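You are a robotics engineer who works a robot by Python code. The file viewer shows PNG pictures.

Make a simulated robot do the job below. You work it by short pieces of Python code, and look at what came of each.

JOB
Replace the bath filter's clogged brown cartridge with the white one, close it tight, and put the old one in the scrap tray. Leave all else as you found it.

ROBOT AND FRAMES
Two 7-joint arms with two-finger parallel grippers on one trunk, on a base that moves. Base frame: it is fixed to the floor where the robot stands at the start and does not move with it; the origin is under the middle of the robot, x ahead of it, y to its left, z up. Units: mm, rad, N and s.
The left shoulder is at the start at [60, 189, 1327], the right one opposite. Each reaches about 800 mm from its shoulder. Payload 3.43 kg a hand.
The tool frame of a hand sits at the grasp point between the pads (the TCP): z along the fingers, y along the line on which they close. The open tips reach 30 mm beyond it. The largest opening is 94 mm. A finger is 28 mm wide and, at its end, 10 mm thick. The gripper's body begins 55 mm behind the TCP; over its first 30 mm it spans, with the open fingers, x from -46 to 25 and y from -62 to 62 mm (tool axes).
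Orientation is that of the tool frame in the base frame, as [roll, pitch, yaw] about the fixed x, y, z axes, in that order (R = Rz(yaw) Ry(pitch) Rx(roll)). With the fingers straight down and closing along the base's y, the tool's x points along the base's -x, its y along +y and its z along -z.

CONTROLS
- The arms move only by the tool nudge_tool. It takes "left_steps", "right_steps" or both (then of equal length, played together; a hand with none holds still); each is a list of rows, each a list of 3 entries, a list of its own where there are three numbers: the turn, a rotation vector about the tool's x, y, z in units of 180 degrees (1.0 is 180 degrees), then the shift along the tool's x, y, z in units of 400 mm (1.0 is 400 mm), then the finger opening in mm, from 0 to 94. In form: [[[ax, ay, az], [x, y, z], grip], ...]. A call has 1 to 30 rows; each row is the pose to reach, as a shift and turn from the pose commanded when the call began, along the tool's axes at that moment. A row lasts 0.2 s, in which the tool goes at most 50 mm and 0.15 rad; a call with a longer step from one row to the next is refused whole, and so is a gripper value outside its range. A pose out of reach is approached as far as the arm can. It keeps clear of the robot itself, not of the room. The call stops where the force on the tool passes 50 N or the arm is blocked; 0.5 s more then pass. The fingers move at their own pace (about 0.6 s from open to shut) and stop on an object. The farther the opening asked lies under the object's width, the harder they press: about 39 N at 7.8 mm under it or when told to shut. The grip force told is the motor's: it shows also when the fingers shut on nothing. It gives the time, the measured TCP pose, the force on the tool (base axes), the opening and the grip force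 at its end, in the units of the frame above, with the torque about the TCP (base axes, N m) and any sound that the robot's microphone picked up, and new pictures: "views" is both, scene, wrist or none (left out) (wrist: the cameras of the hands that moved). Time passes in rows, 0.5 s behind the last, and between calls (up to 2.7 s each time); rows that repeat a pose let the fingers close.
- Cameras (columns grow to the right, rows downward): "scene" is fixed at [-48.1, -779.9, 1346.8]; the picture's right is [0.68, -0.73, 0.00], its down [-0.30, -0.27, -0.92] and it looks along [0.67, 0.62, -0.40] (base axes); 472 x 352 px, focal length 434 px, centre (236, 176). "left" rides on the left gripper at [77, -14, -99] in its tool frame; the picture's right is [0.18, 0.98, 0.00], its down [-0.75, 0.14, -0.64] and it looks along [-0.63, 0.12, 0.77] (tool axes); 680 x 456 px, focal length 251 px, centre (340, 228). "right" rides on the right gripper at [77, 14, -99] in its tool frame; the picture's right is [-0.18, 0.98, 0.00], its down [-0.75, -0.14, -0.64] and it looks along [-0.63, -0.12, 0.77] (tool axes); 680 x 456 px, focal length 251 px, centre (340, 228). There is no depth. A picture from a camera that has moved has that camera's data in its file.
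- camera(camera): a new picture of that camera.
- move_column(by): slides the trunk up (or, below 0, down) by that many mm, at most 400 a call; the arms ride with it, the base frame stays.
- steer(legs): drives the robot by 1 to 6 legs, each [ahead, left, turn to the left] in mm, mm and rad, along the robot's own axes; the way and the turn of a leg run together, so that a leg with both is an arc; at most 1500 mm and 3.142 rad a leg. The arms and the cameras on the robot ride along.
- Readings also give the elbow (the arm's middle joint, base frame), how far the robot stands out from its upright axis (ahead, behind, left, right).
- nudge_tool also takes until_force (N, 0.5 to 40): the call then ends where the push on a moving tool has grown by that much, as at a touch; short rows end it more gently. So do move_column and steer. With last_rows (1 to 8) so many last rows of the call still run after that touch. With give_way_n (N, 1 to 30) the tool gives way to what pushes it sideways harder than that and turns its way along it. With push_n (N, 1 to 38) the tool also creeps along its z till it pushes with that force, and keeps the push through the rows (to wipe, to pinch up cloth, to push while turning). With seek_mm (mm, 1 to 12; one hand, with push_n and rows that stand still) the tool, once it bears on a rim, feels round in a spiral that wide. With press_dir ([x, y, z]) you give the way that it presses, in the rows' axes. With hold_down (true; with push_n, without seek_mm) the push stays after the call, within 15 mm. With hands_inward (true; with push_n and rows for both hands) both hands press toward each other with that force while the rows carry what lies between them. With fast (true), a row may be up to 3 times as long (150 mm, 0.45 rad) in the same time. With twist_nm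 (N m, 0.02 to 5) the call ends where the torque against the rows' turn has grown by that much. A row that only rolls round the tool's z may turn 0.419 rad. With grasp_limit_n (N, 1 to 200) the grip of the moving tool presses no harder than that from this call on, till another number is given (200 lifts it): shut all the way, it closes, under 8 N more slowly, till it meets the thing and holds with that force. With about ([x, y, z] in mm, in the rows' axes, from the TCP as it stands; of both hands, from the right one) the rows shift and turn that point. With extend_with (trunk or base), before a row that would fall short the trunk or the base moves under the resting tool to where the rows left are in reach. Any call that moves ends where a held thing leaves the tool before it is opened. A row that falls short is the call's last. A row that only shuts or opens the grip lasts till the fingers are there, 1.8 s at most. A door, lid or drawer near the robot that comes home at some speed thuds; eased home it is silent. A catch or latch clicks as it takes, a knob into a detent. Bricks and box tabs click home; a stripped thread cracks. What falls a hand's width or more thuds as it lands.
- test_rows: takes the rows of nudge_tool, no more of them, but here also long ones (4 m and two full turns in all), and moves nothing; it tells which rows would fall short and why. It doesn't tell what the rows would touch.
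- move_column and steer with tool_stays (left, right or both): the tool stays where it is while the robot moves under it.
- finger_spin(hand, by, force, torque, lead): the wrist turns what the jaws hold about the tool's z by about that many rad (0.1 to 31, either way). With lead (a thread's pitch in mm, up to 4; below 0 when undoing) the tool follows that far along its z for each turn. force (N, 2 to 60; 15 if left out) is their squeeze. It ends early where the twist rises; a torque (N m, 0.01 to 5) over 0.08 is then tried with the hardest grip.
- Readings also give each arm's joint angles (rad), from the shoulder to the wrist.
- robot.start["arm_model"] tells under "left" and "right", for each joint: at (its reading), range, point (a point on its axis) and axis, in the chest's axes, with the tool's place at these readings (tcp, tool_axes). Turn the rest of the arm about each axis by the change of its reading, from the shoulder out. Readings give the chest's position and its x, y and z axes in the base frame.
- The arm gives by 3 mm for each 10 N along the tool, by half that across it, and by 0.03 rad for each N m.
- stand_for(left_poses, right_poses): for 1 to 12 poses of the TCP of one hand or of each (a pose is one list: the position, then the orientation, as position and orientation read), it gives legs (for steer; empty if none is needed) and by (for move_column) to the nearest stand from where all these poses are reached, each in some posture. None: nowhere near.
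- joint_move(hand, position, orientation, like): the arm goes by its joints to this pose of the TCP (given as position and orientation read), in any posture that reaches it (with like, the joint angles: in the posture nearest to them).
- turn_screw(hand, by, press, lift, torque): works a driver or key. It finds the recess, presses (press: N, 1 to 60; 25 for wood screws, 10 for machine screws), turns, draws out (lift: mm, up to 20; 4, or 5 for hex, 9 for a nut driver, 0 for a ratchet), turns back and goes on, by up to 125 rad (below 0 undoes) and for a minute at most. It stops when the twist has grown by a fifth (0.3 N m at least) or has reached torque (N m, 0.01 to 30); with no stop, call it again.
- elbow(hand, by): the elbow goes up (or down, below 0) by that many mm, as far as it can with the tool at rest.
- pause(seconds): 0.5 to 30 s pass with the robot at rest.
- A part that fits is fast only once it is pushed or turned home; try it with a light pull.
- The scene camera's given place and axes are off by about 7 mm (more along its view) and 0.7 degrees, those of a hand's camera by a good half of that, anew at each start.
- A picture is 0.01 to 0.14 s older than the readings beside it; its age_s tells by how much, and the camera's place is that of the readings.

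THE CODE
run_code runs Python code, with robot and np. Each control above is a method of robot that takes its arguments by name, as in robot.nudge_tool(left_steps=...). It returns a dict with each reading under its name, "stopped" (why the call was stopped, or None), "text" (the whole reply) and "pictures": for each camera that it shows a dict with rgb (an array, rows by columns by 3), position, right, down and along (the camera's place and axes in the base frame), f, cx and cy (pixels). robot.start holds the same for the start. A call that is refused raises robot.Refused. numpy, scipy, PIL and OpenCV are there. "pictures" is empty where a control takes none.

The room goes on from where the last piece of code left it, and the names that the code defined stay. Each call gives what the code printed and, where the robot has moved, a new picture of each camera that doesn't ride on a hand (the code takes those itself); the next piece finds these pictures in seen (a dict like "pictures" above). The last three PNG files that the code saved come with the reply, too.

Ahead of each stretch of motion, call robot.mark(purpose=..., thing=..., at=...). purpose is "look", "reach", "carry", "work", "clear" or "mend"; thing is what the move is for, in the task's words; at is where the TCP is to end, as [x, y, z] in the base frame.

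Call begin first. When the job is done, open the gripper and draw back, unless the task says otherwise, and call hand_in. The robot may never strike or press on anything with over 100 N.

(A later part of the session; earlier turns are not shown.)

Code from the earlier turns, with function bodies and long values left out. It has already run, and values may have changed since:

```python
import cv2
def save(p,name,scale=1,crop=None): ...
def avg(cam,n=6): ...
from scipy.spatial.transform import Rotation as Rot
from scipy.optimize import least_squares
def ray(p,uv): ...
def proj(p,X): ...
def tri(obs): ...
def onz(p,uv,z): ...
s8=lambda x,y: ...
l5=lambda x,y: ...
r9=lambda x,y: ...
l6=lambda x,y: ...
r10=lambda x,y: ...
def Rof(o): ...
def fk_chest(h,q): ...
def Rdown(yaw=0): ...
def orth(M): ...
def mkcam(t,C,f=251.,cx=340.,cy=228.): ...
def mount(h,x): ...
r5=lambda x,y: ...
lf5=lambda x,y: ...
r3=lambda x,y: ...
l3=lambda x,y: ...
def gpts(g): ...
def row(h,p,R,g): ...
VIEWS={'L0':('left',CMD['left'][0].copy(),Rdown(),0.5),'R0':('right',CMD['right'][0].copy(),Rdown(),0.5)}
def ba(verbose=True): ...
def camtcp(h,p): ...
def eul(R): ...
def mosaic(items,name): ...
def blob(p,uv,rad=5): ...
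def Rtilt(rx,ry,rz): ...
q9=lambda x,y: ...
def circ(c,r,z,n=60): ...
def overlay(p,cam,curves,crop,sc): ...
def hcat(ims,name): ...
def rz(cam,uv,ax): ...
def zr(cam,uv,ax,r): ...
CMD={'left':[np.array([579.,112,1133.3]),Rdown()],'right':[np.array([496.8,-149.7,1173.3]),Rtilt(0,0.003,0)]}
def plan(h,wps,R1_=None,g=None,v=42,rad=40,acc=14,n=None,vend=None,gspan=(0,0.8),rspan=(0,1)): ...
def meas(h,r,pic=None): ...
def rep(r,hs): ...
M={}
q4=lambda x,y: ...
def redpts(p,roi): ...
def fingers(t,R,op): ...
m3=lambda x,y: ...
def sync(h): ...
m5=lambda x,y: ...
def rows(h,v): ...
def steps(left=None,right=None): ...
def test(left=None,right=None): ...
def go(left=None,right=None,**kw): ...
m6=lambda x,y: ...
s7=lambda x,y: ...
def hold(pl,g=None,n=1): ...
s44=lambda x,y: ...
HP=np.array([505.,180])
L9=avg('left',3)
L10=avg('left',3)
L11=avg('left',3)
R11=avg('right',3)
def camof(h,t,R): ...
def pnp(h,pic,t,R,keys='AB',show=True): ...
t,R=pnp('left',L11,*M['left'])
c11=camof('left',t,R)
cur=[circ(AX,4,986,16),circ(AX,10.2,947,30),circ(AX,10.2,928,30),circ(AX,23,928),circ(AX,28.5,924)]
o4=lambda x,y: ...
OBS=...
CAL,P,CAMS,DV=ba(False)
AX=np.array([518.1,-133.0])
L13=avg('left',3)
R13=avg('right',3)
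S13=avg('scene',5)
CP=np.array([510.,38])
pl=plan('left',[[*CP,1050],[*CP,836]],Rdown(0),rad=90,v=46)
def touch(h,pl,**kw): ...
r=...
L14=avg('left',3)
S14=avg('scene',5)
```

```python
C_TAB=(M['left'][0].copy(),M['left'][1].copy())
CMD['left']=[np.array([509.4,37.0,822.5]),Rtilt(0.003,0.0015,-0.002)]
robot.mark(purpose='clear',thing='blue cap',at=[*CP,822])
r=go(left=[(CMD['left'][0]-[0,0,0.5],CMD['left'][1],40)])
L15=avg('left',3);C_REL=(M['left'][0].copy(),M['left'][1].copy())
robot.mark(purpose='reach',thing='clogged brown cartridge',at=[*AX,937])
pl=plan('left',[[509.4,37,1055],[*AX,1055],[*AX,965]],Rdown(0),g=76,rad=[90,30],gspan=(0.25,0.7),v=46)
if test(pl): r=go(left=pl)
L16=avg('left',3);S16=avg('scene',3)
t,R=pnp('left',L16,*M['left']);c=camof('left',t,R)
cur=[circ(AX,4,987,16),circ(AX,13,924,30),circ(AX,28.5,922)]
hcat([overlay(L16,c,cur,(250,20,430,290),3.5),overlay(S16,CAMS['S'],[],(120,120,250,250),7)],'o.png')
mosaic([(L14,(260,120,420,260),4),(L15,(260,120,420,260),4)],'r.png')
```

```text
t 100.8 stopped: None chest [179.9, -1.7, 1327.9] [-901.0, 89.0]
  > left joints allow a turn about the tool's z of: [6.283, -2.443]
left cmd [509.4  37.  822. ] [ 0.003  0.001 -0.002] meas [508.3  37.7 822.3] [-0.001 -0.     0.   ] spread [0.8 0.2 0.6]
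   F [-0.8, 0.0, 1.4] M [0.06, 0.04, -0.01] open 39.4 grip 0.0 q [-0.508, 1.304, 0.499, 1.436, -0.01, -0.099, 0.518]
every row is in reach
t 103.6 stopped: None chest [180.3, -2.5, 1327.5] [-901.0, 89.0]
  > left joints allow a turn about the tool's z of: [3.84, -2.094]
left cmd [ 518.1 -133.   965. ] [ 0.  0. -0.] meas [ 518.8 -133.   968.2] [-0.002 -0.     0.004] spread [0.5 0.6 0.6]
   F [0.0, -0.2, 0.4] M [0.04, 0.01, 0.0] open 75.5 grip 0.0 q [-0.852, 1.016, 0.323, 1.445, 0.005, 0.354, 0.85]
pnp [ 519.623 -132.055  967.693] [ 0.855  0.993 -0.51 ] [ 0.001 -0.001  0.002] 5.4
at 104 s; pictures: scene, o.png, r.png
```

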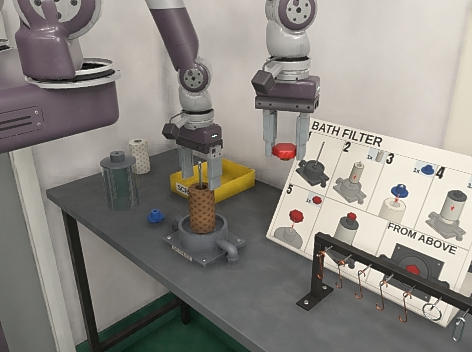

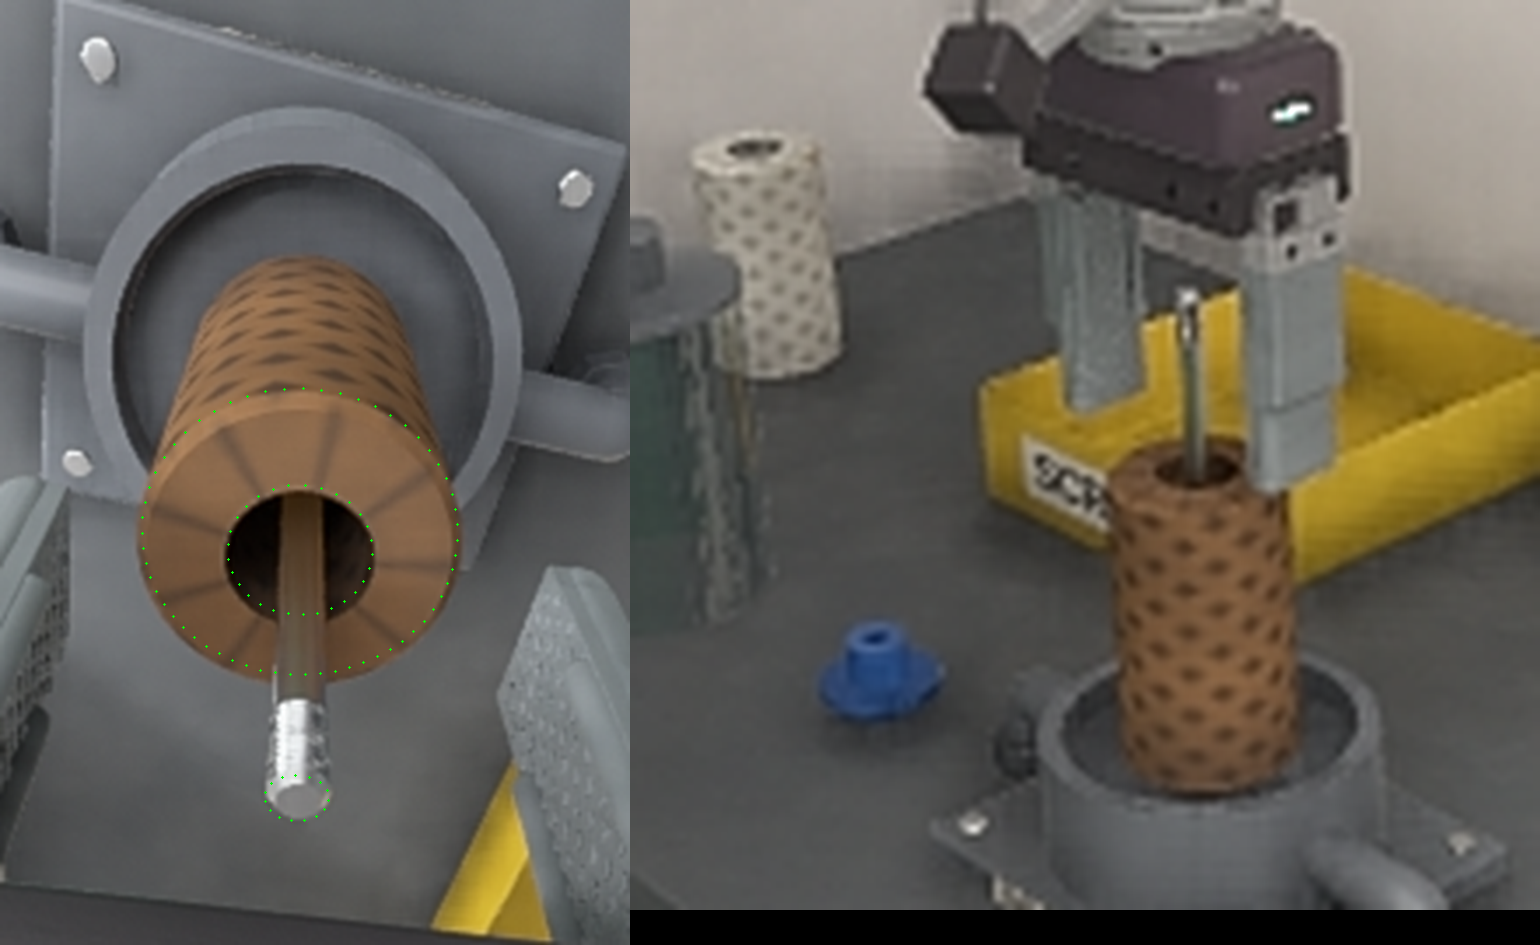

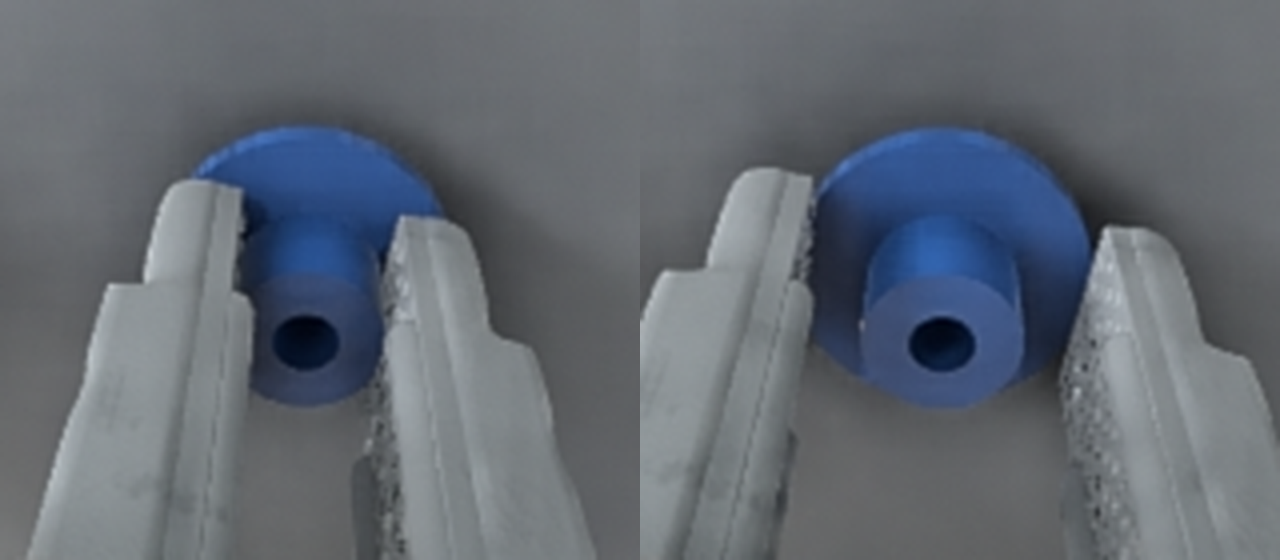

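```python
CMD['left']=[np.array([518.8,-132.6,966.7]),Rtilt(-0.001,0,0.002)]
r=go(left=hold(hold(plan('left',[[*AX,938]],Rdown(0),g=68)),0))
B_GRIP=(M['left'][0].copy(),M['left'][1].copy());L17=avg('left',3);R17=avg('right',3);S17=avg('scene',3)
if r['stopped'] is None and 52<r['left_opening']<62 and np.linalg.norm(r['left_ft_force'])<12:
    robot.mark(purpose='carry',thing='clogged brown cartridge',at=[*AX,1120])
    r=go(left=plan('left',[[*AX,1120]],v=32))
L18=avg('left',3);S18=avg('scene',3)
mosaic([(S18,(150,60,270,270),4.4),(L18,(200,0,560,320),2.6)],'o.png')
print([onz(CAMS['L1'],u,829) for u in [(249.5,121),(349.5,140),(329,230.5),(249.5,219)]])
```

```text
t 105.2 stopped: None chest [180.5, -2.3, 1327.4] [-901.0, 89.0]
  > left_mean force: [0.14, 0.13, -0.01]
  > right_mean force: [0.05, -0.15, -0.38]
  > left joints allow a turn about the tool's z of: [3.84, -2.094]
left cmd [ 518.1 -133.   938. ] [ 0.  0. -0.] meas [ 518.9 -133.   937.3] [-0.001  0.001  0.004] spread [0.4 0.3 0.6]
   F [-0.7, 0.6, -1.1] M [0.06, -0.03, 0.03] open 57.2 grip 39.5 q [-0.852, 1.105, 0.328, 1.377, 0.003, 0.33, 0.853]
t 107.3 stopped: None chest [180.5, -2.2, 1327.4] [-901.0, 89.0]
  > left joints allow a turn about the tool's z of: [3.84, -2.094]
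left cmd [ 518.1 -133.  1120. ] [ 0.  0. -0.] meas [ 518.2 -132.6 1118.6] [-0.001 -0.     0.003] spread [0.7 0.1 0.7]
   F [-0.3, 0.1, -0.6] M [0.0, -0.02, -0.02] open 57.2 grip 38.8 q [-0.853, 0.642, 0.258, 1.635, 0.002, 0.604, 0.855]
[array([642.857, -13.094, 829.   ]), array([644.163, 143.844, 829.   ]), array([838.471, 140.667, 829.   ]), array([836.528, -21.373, 829.   ])]
at 107 s; pictures: scene, o.png
```

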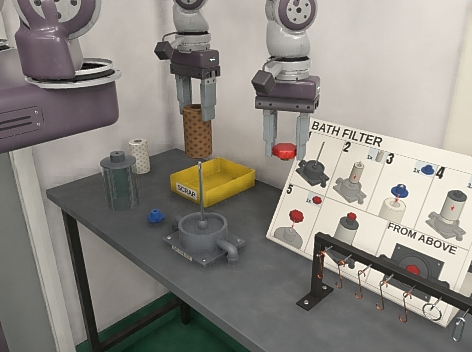

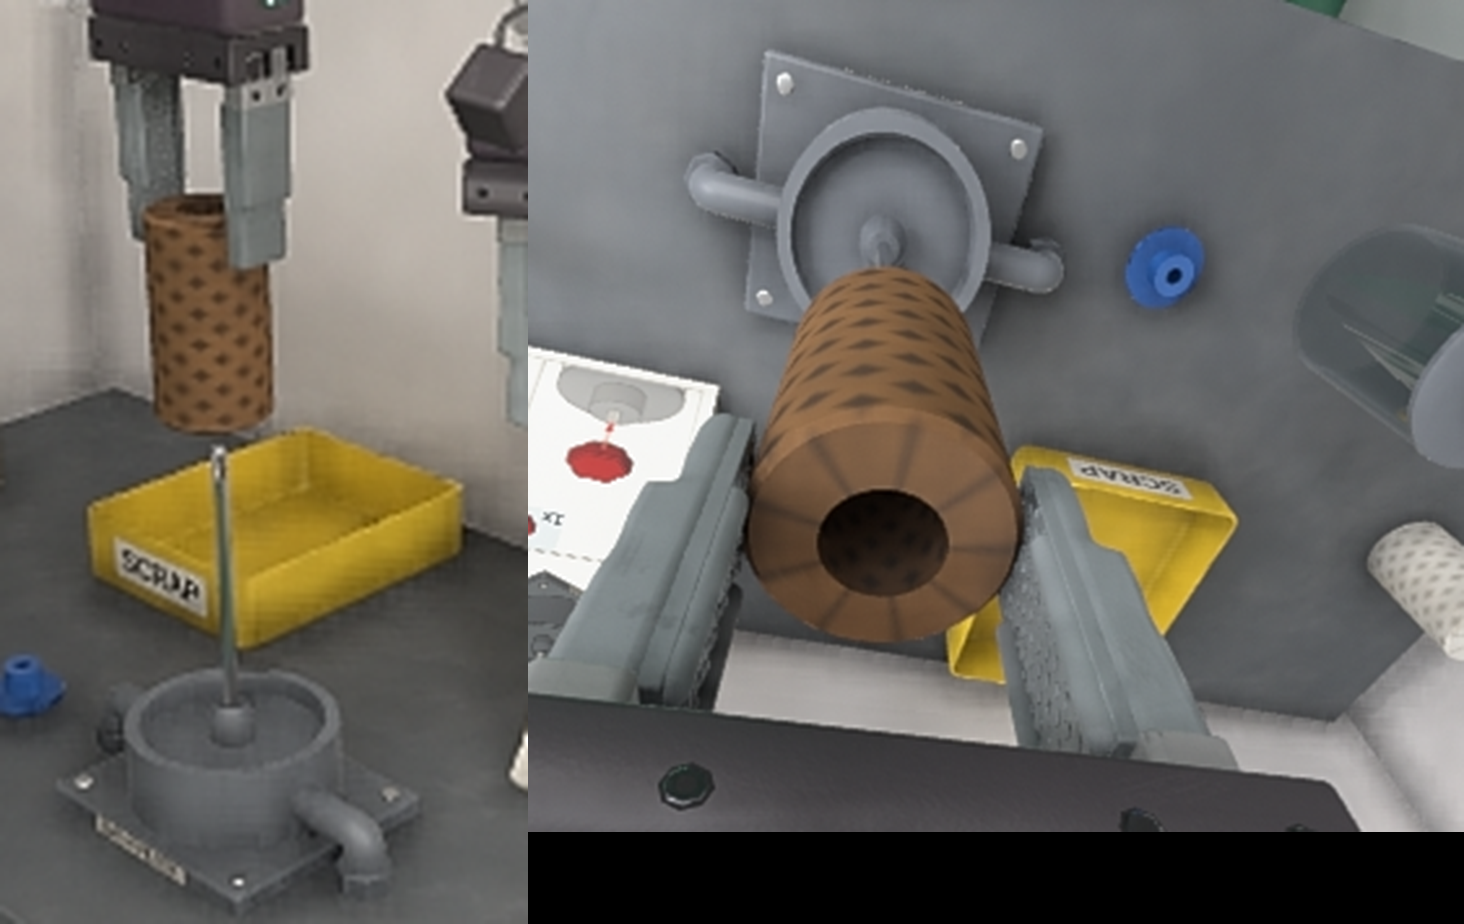

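```python
TP=np.array([722.,64])
robot.mark(purpose='carry',thing='clogged brown cartridge',at=[*TP,897])
pl=plan('left',[[600,-54,1120],[*TP,1030],[*TP,906]],rad=70,v=46)
if test(pl+[(np.array([*TP,888]),Rdown(),0)]):
    r=go(left=pl)
    if r['stopped'] is None:
        r=touch('left',plan('left',[[*TP,886]],v=2.5),until_force=4)
L19=avg('left',3);S19=avg('scene',3)
mosaic([(S19,(100,100,270,230),4),(L19,(200,0,680,320),1.6)],'o.png')
```

```text
every row is in reach
t 109.8 stopped: None chest [182.1, -1.5, 1328.7] [-901.0, 89.0]
  > left joints allow a turn about the tool's z of: [3.142, -2.618]
left cmd [722.  64. 906.] [ 0.  0. -0.] meas [722.3  63.8 903.7] [-0.    -0.     0.004] spread [0.4 0.5 0.4]
   F [0.1, -0.5, -1.0] M [-0.04, 0.01, 0.0] open 57.2 grip 38.9 q [-0.251, 1.428, 0.176, 0.929, 0.002, 0.607, 0.255]
t 111.6 stopped: stopped in row 7 (left hand): the force on the tool changed by as much as was asked; the commanded pose now lies on the row's line, as far along as the tool got chest [182.0, -1.5, 1328.7] [-901.0, 89.0]
  > left joints allow a turn about the tool's z of: [3.142, -2.793]
  > stopped in row 7 (left hand): the force on the tool changed by as much as was asked; the commanded pose now lies on the row's line, as far along as the tool got
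left cmd [722.  64. 886.] [ 0.  0. -0.] meas [722.8  64.2 896.5] [-0.002 -0.001  0.003] spread [0.7 0.1 1. ]
   F [-0.1, -0.6, -0.8] M [0.01, -0.06, 0.02] open 57.2 grip 38.8 q [-0.25, 1.45, 0.173, 0.909, 0.003, 0.606, 0.251]
row z 893.3170731707318 890.8780487804878 cmd [722.     64.    893.317]
at 112 s; pictures: scene, o.png
```

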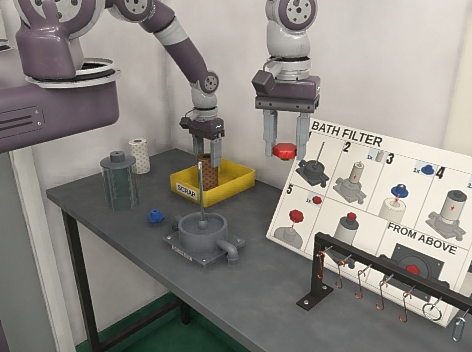

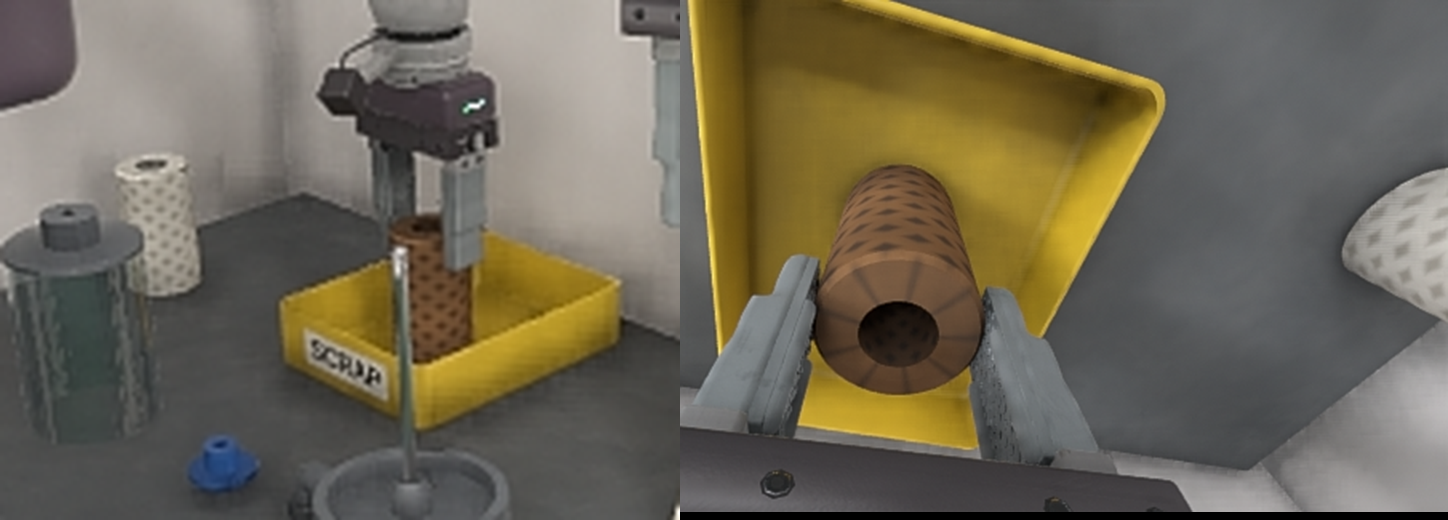

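```python
edge=[onz(CAMS['L1'],u,781) for u in [(590,0),(482,170)]];print(edge)
assert min(e[1] for e in edge)>418
CMD['left']=[np.array([722.5,64.1,896.4]),Rtilt(-0.001,-0.0005,0.003)]
robot.mark(purpose='clear',thing='clogged brown cartridge',at=[*TP,896])
r=go(left=[(CMD['left'][0]-[0,0,0.5],CMD['left'][1],76)])
WP=np.array([674.,332])
robot.mark(purpose='reach',thing='white cartridge',at=[*WP,894.5])
pl=plan('left',[[722.5,64.1,955],[*WP,955],[*WP,925]],Rdown(0),g=76,rad=[35,22],v=46)
if test(pl): r=go(left=pl)
L20=avg('left',3);S20=avg('scene',3)
c=camof('left',*M['left'])
cur=[circ(WP,13,883,30),circ(WP,28.8,880),circ(WP,28.8,783)]
hcat([overlay(L20,c,cur,(200,20,520,290),3),overlay(S20,CAMS['S'],[],(90,90,250,220),3)],'o.png')
```

```text
[array([419.335, 427.234, 781.   ]), array([672.683, 417.427, 781.   ])]
Traceback (most recent call last):
  File "code31", line 2, in <module>
    assert min(e[1] for e in edge)>418
           ^^^^^^^^^^^^^^^^^^^^^^^^^^^
AssertionError
at 112 s; pictures: none, as the robot has not moved
```

```python
CMD['left']=[np.array([722.5,64.1,896.4]),Rtilt(-0.001,-0.0005,0.003)]
robot.mark(purpose='clear',thing='clogged brown cartridge',at=[*TP,896])
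r=go(left=[(CMD['left'][0]-[0,0,0.5],CMD['left'][1],76)])
WP=np.array([674.,332])
robot.mark(purpose='reach',thing='white cartridge',at=[*WP,894.5])
pl=plan('left',[[722.5,64.1,955],[*WP,955],[*WP,925]],Rdown(0),g=76,rad=[35,22],v=46)
if test(pl): r=go(left=pl)
L20=avg('left',3);S20=avg('scene',3)
c=camof('left',*M['left'])
cur=[circ(WP,13,883,30),circ(WP,28.8,880),circ(WP,28.8,783)]
hcat([overlay(L20,c,cur,(200,20,520,290),3),overlay(S20,CAMS['S'],[],(90,70,250,220),3)],'o.png')
```

```text
t 112.2 stopped: None chest [181.9, -1.5, 1328.7] [-901.0, 89.0]
  > left joints allow a turn about the tool's z of: [3.142, -2.793]
left cmd [722.5  64.1 895.9] [-0.001 -0.001  0.003] meas [721.8  64.9 896.4] [-0.001  0.     0.003] spread [0.8 0.3 0.5]
   F [-0.4, 0.0, 0.1] M [0.03, -0.04, -0.01] open 76.3 grip 0.1 q [-0.25, 1.45, 0.175, 0.911, 0.002, 0.606, 0.251]
every row is in reach
t 115.2 stopped: None chest [180.4, 0.1, 1328.7] [-901.0, 89.0]
  > left joints allow a turn about the tool's z of: [2.618, -3.316]
left cmd [674. 332. 925.] [-0.  0. -0.] meas [675.5 332.6 924. ] [-0.    -0.001  0.004] spread [0.8 0.2 0.9]
   F [0.7, 0.0, 0.7] M [0.01, -0.01, -0.01] open 76.3 grip 0.1 q [0.319, 1.206, 0.319, 1.162, 0.003, 0.452, -0.319]
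at 115 s; pictures: scene, o.png
```

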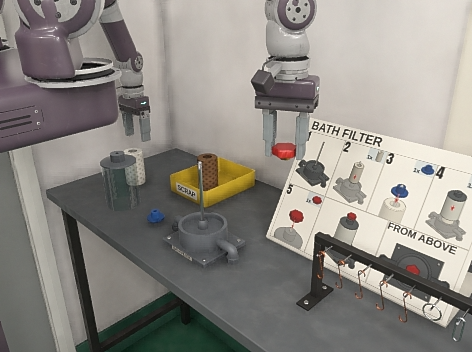

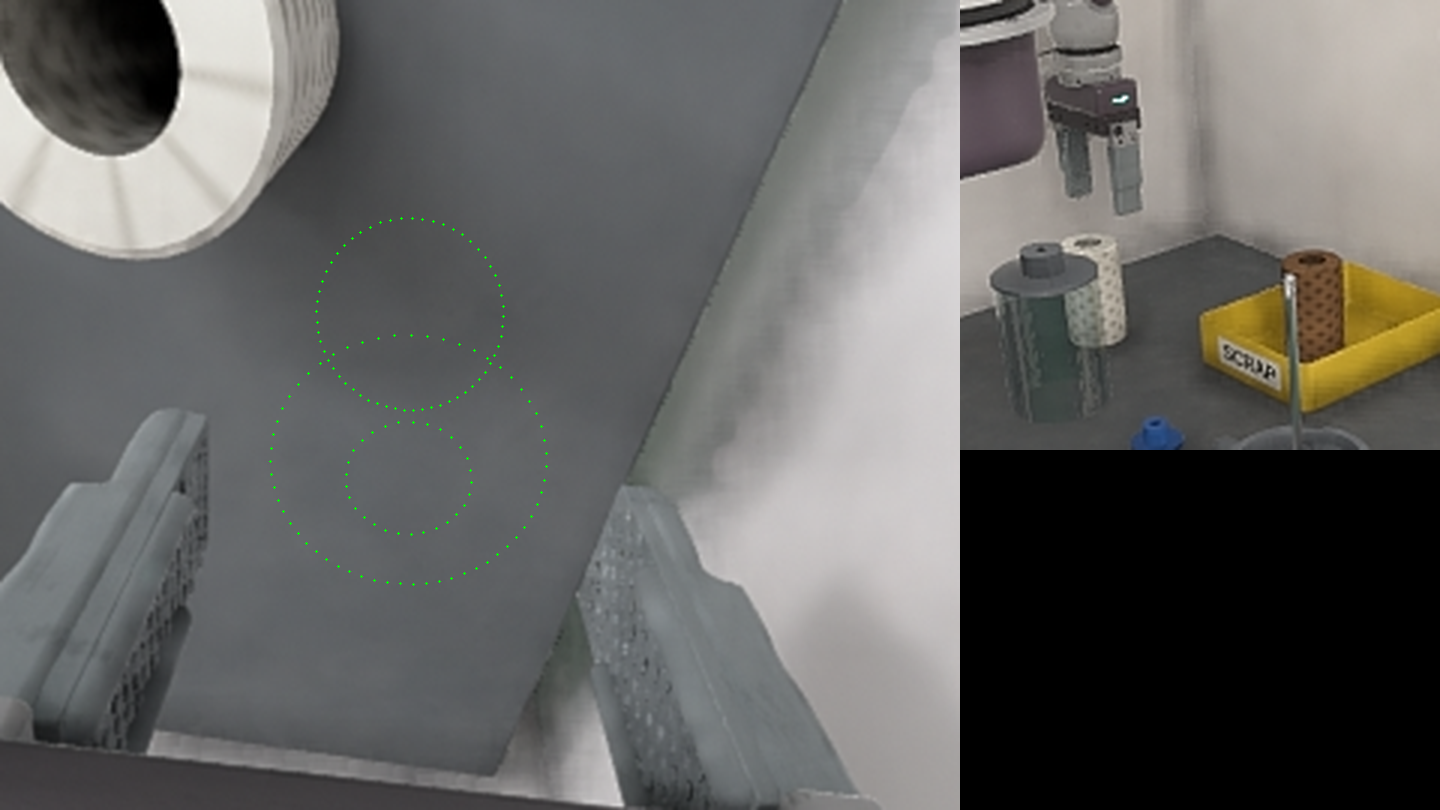

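```python
L21=avg('left',3);S21=avg('scene',3)
print(np.abs(L21['rgb']-L20['rgb']).mean(),np.abs(S21['rgb']-S20['rgb']).mean())
def contour(mask_f,roi,thr,seed=None):
    x0,y0,x1,y1=roi;mm=cv2.resize(mask_f[y0:y1,x0:x1],None,fx=4,fy=4,interpolation=cv2.INTER_CUBIC)
    cs,_=cv2.findContours((mm>thr).astype(np.uint8),cv2.RETR_LIST,cv2.CHAIN_APPROX_NONE)
    if seed is not None:
        cs=[c for c in cs if cv2.contourArea(c)>300 and cv2.pointPolygonTest(c,(float((seed[0]-x0)*4),float((seed[1]-y0)*4)),False)>0];c=min(cs,key=cv2.contourArea)
    else: c=max(cs,key=cv2.contourArea)
    c=c[:,0];k=(c[:,0]>1)&(c[:,1]>1)&(c[:,0]<mm.shape[1]-2)&(c[:,1]<mm.shape[0]-2)
    return (c[k]+.5)/4+[x0,y0]
def fitcirc(cam,uv,z):
    X=np.array([onz(cam,u,z) for u in uv])[:,:2];c0=X.mean(0)
    s=least_squares(lambda x:np.linalg.norm(X-x[:2],axis=1)-x[2],[*c0,10],loss='cauchy',f_scale=0.2);return s.x,np.median(np.abs(s.fun))
c=camof('left',*M['left'])
uv=contour(-L21['rgb'].mean(2),(180,0,290,100),-170,seed=(232,40))
print(fitcirc(c,uv,883))
W2=fitcirc(c,uv,883)[0][:2]
cur=[circ(W2,13,883,30),circ(W2,28.8,880),circ(W2,28.8,783),circ([505.5,180],47,910),circ([505.5,180],19,930),circ([508.5,37.5],10.5,808,20)]
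hcat([overlay(L21,c,cur[:3],(0,0,480,290),1.7),overlay(S21,CAMS['S'],cur,(90,120,180,230),7)],'o.png')
```

```text
4.3307572956083025 0.5136280709638761
(array([612.609, 273.453,  13.309]), np.float64(0.03610597266370785))
at 115 s; pictures: o.png
```

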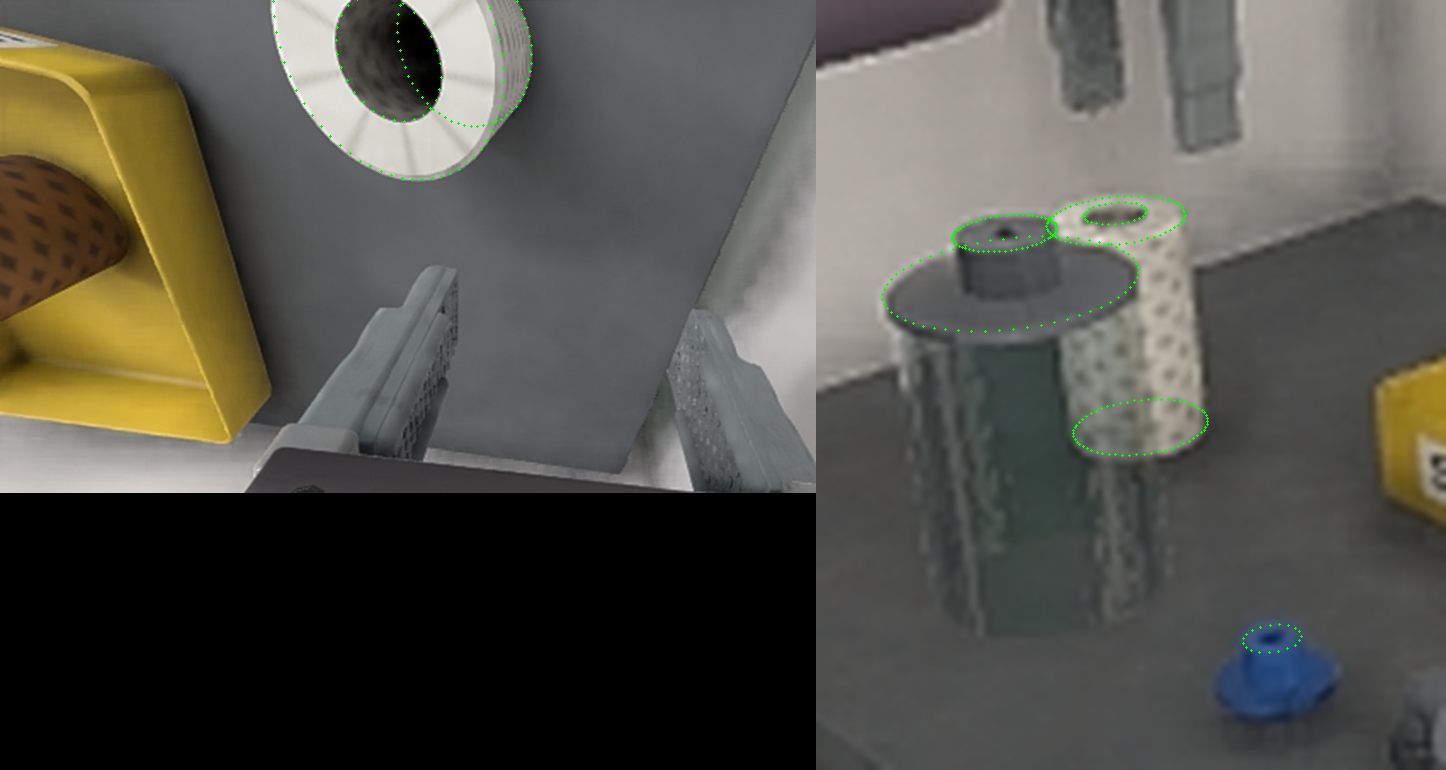

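```python
CMD['left']=[np.array([675.0,332.4,924.3]),Rtilt(0,-0.0005,0.003)]
WP=W2.copy()
robot.mark(purpose='reach',thing='white cartridge',at=[*WP,894.5])
r=go(left=plan('left',[[*(WP+[8,8]),945],[*WP,921]],Rdown(0),rad=25))
L22=avg('left',3);c=camof('left',*M['left'])
sd=proj(c,[*WP,883]);uv=contour(-L22['rgb'].mean(2),(260,100,420,260),-170,seed=sd)
f=fitcirc(c,uv,883);print(f);W3=f[0][:2]
# where the brown one sat in the hand
ct=camof('left',np.zeros(3),Rdown());uvb=contour(-L18['rgb'][...,0],(290,160,390,260),-85,seed=(337,210));print('brown in hand',fitcirc(ct,uvb,-12.5))
cur=[circ(W3,13,883,30),circ(W3,28.8,880),circ(W3,28.8,783)]
hcat([overlay(L22,c,cur,(200,20,520,290),3)],'o.png')
```

```text
t 116.4 stopped: None chest [180.6, 0.2, 1328.8] [-901.0, 89.0]
  > left joints allow a turn about the tool's z of: [2.793, -3.142]
left cmd [612.609 273.453 921.   ] [0. 0. 0.] meas [611.3 274.6 920.2] [ 0.001 -0.002 -0.005] spread [1.2 0.4 1. ]
   F [0.3, 0.8, 0.2] M [0.01, 0.01, 0.0] open 76.3 grip 0.0 q [0.227, 1.023, 0.494, 1.435, -0.002, 0.187, -0.23]
(array([588.755, 264.041,  17.171]), np.float64(4.8297568104295365))
brown in hand (array([ 8.006, -1.772, 20.749]), np.float64(3.3783164501348253))
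at 116 s; pictures: scene, o.png
```

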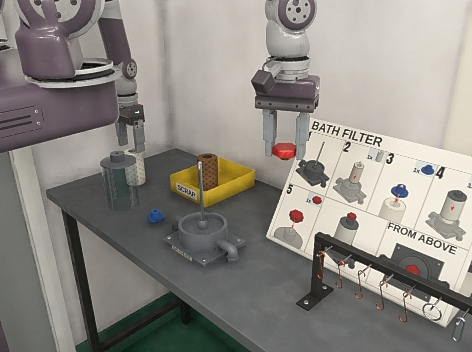

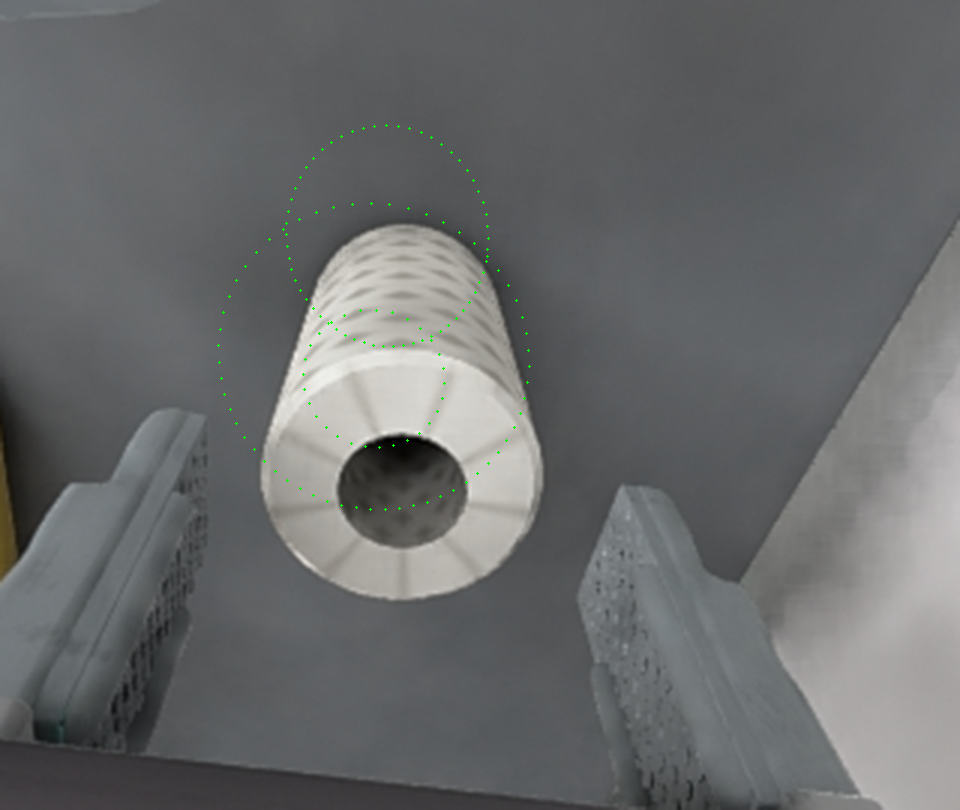

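```python
from scipy.ndimage import map_coordinates,gaussian_filter1d
def edgecirc(p,cam,c0,r0,z,win=3.5,arc=(0,360),fixr=False):
    x=np.array([*c0,r0],float);img=np.asarray(p['rgb'],float)
    for w in (win,win*0.6,min(win*0.5,1.2)):
        pts=[];s=np.linspace(-w,w,61)
        for a in np.radians(np.linspace(*arc,72,endpoint=False)):
            X=np.c_[x[0]+(x[2]+s)*np.cos(a),x[1]+(x[2]+s)*np.sin(a),np.full(61,z)];uv=proj(cam,X)-.5
            v=np.array([map_coordinates(img[...,k],[uv[:,1],uv[:,0]],order=1) for k in range(3)])
            px=np.linalg.norm(uv[1]-uv[0]);g=np.linalg.norm(gaussian_filter1d(v,0.6/px,axis=1,order=1,mode='nearest'),axis=0)
            pts.append(X[g.argmax(),:2])
        pts=np.array(pts)
        so=least_squares(lambda y:np.linalg.norm(pts-y[:2],axis=1)-(r0 if fixr else y[2]),x,loss='cauchy',f_scale=0.2);x=so.x
    return x,round(float(np.median(np.abs(so.fun))),2)
f=edgecirc(L22,c,WP,13.2,883);print(f,f[0][:2]-M['left'][0][:2]);W3=f[0][:2]
print('bottom',edgecirc(L22,c,WP,28.8,783,arc=(120,250),fixr=True))
for z in (-11.5,-12.5,-13.5): print('brown in hand',edgecirc(L18,ct,[0,0],13.2,z),edgecirc(L17,ct,[0,0],13.2,z))
```

```text
(array([610.932, 272.912,  13.159]), 0.06) [-0.323 -1.643]
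bottom (array([611.024, 272.751,  28.8  ]), 0.07)
brown in hand (array([ 0.04 , -0.004, 13.501]), 0.04) (array([ 0.025, -0.022, 13.499]), 0.05)
brown in hand (array([ 0.753,  0.113, 13.622]), 0.04) (array([ 0.733,  0.103, 13.626]), 0.05)
brown in hand (array([ 1.452,  0.234, 13.745]), 0.04) (array([ 1.439,  0.219, 13.747]), 0.04)
at 116 s; pictures: none, as the robot has not moved
```

```python
CMD['left']=[np.array([611.6,274.3,920.4]),Rtilt(0.0005,-0.001,-0.003)]
WP=np.array([610.8,272.9])
r=go(left=hold(hold(plan('left',[[*WP,894]],Rdown(0),g=68)),0))
L23=avg('left',3);print(edgecirc(L23,ct,[0,0],13.5,-12.5))
if r['stopped'] is None and 52<r['left_opening']<62:
    robot.mark(purpose='carry',thing='white cartridge',at=[*AX,937])
    pl=plan('left',[[*WP,1040],[590,130,1115],[*AX,1125],[*AX,1110]],rad=[110,60,14],v=46)
    if test(pl): r=go(left=pl)
L24=avg('left',3);S24=avg('scene',3);R24=avg('right',3)
t,R=pnp('left',L24,*M['left'],keys='ABC');c=camof('left',t,R)
print(edgecirc(L24,c,AX,13.5,t[2]-12.5),edgecirc(L24,c,AX,28.8,t[2]-111.5,arc=(120,250),fixr=True))
mosaic([(S24,(150,60,270,270),4.4),(R24,(400,60,680,330),3)],'o.png')
```

```text
t 118.3 stopped: None chest [181.0, -0.8, 1328.6] [-901.0, 89.0]
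  > left_mean force: [-0.11, -0.21, 0.57]
  > right_mean force: [0.18, 0.1, -0.41]
  > left joints allow a turn about the tool's z of: [2.793, -3.142]
left cmd [610.8 272.9 894. ] [-0.  0. -0.] meas [610.6 271.6 894.2] [ 0.001  0.002 -0.004] spread [0.3 0.2 0.6]
   F [-0.1, 1.0, 1.5] M [0.0, 0.0, 0.0] open 56.2 grip 38.7 q [0.22, 1.107, 0.494, 1.368, -0.003, 0.173, -0.22]
(array([ 2.621, -0.145, 13.378]), 0.04)
every row is in reach
t 122.5 stopped: None chest [180.4, -2.6, 1327.5] [-901.0, 89.0]
  > left joints allow a turn about the tool's z of: [3.84, -2.094]
left cmd [ 518.1 -133.  1110. ] [-0.  0. -0.] meas [ 515.9 -132.5 1111.6] [-0.001  0.    -0.003] spread [1.1 0.4 0.1]
   F [-0.3, 0.5, -0.1] M [0.0, 0.02, 0.0] open 56.2 grip 38.7 q [-0.857, 0.606, 0.358, 1.578, 0.003, 0.599, 0.85]
pnp [ 516.975 -132.259 1112.012] [1.075 0.253 0.447] [ 0.    -0.001 -0.001] 4.1
(array([ 519.711, -132.413,   13.373]), 0.05) (array([ 519.069, -132.653,   28.8  ]), 0.08)
at 122 s; pictures: scene, o.png
```

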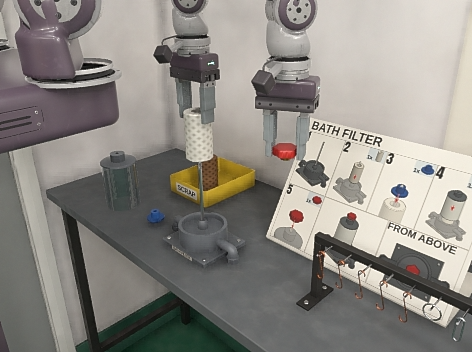

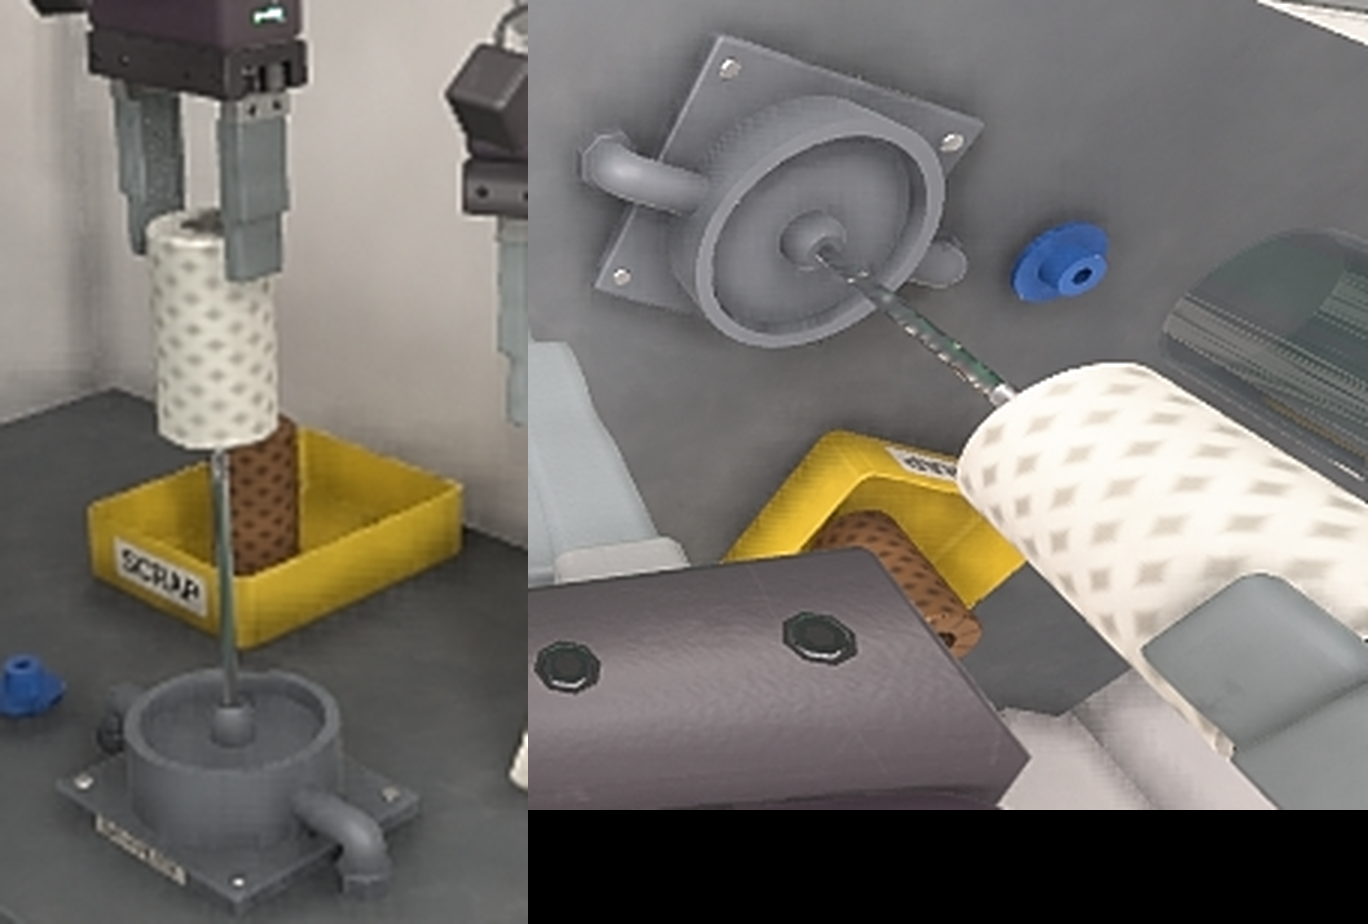

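```python
CMD['left']=[np.array([516.9,-132.5,1111.2]),Rtilt(-0.0005,0,-0.003)]
r=go(left=plan('left',[[516.0,-133.2,1085],[516.0,-133.2,962]],Rdown(0),v=32))
L25=avg('left',3)
t,R=pnp('left',L25,*M['left'],keys='AB');c=camof('left',t,R)
print(edgecirc(L25,c,AX,13.5,t[2]-12.5),edgecirc(L25,c,AX,28.8,t[2]-111.5,arc=(120,250),fixr=True))
print('ring',edgecirc(L25,c,AX,49,836,win=2.5,arc=(110,260)))
t,R=pnp('left',L17,*B_GRIP,keys='AB');c=camof('left',t,R)
print('brown seated',edgecirc(L17,c,AX,13.5,t[2]-12.5),edgecirc(L17,c,AX,28.8,t[2]-111.5,arc=(120,250),fixr=True))
print('ring',edgecirc(L17,c,AX,49,836,win=2.5,arc=(110,260)))
mosaic([(L17,(220,0,460,320),2.8),(L25,(220,0,460,320),2.8)],'o.png')
```

```text
t 124.3 stopped: None chest [180.6, -2.9, 1327.5] [-901.0, 89.0]
  > left joints allow a turn about the tool's z of: [3.84, -2.094]
left cmd [ 516.  -133.2  962. ] [-0.  0. -0.] meas [ 514.9 -133.8  962.6] [-0.001  0.001 -0.004] spread [0.5 0.4 0.4]
   F [-0.1, -0.2, -1.2] M [-0.04, -0.01, 0.0] open 56.2 grip 38.6 q [-0.86, 0.972, 0.442, 1.363, 0.005, 0.363, 0.852]
pnp [ 515.693 -133.12   962.447] [ 0.795  0.66  -0.137] [ 0.    -0.001  0.001] 2.9
(array([ 518.428, -133.239,   13.388]), 0.05) (array([ 517.633, -133.486,   28.8  ]), 0.08)
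ring (array([ 517.743, -132.879,   48.464]), 0.04)
pnp [ 519.383 -132.369  936.154] [ 0.516  0.672 -1.119] [ 0.    -0.001  0.002] 7.8
brown seated (array([ 520.115, -132.27 ,   13.628]), 0.06) (array([ 518.671, -132.449,   28.8  ]), 0.15)
ring (array([ 517.239, -132.929,   48.259]), 0.04)
at 124 s; pictures: scene, o.png
```

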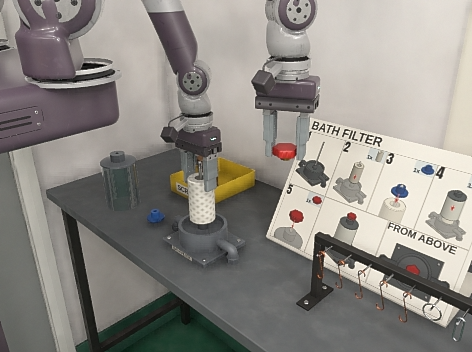

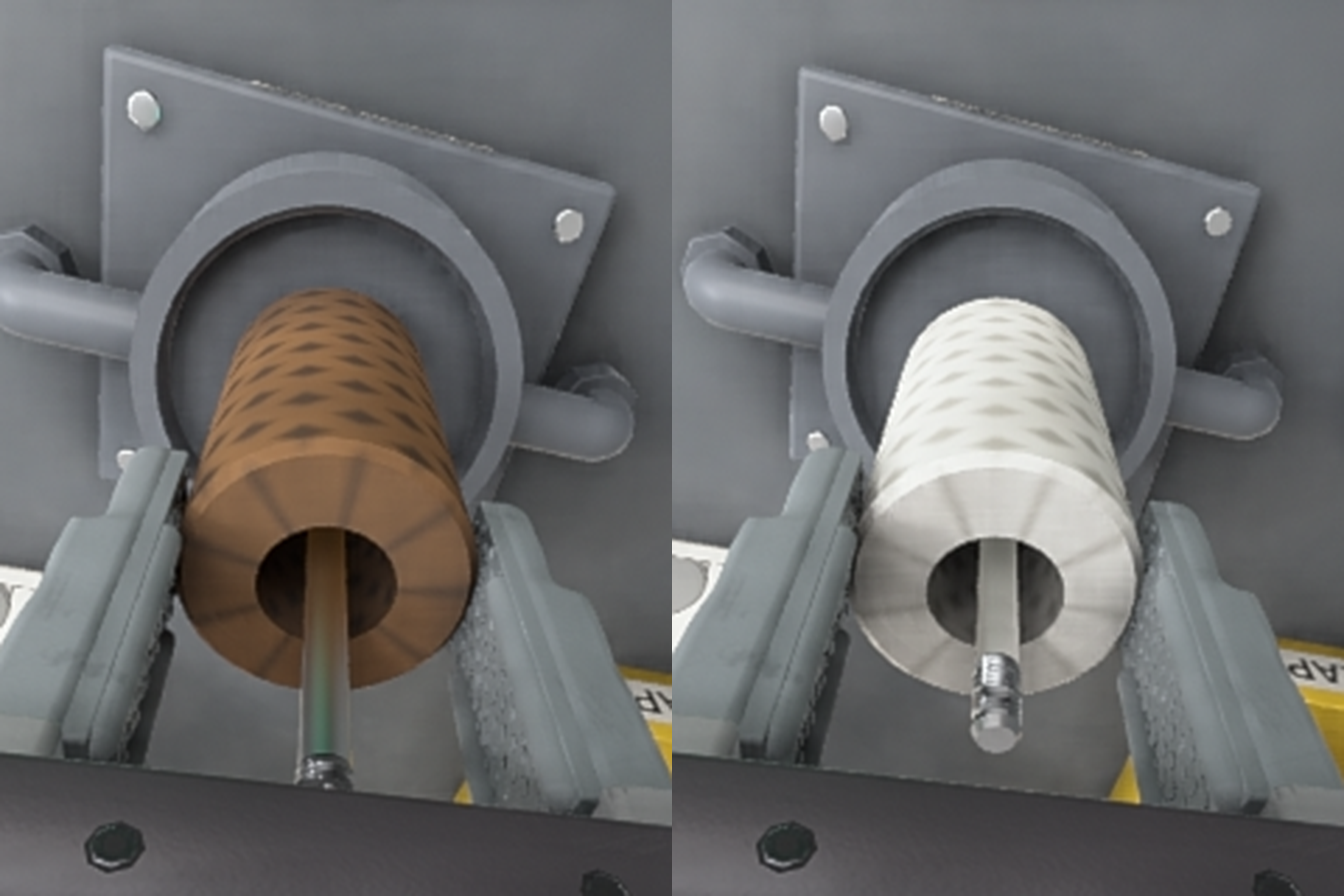

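```python
robot.mark(purpose='work',thing='white cartridge',at=[516.2,-132.8,937])
r=touch('left',plan('left',[[516.2,-132.8,957],[516.2,-132.8,932]],v=3,rad=3),until_force=6)
L26=avg('left',3);S26=avg('scene',3);R26=avg('right',3)
t,R=pnp('left',L26,*M['left'],keys='AB')
mosaic([(L17,(220,0,460,320),2.8),(L26,(220,0,460,320),2.8)],'o.png')
mosaic([(R17,(430,70,600,220),4),(R26,(430,70,600,220),4)],'r.png')
```

```text
t 127.0 stopped: stopped in row 11 (left hand): the force on the tool changed by as much as was asked; the commanded pose now lies on the row's line, as far along as the tool got chest [180.7, -2.9, 1327.5] [-901.0, 89.0]
  > left joints allow a turn about the tool's z of: [3.84, -2.094]
  > stopped in row 11 (left hand): the force on the tool changed by as much as was asked; the commanded pose now lies on the row's line, as far along as the tool got
left cmd [ 516.2 -132.8  932. ] [-0.  0. -0.] meas [ 515.7 -133.9  938.7] [-0.     0.003  0.006] spread [1.  0.3 0.3]
   F [1.0, -0.2, -0.5] M [0.02, -0.02, 0.0] open 56.2 grip 39.2 q [-0.859, 1.045, 0.44, 1.307, 0.007, 0.349, 0.857]
row z 934.9427417646193 932.9809139215398 cmd [ 516.2   -132.8    934.943]
pnp [ 516.776 -133.178  938.577] [ 1.118  0.738 -0.163] [ 0.    -0.001  0.003] 8.0
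at 127 s; pictures: scene, o.png, r.png
```

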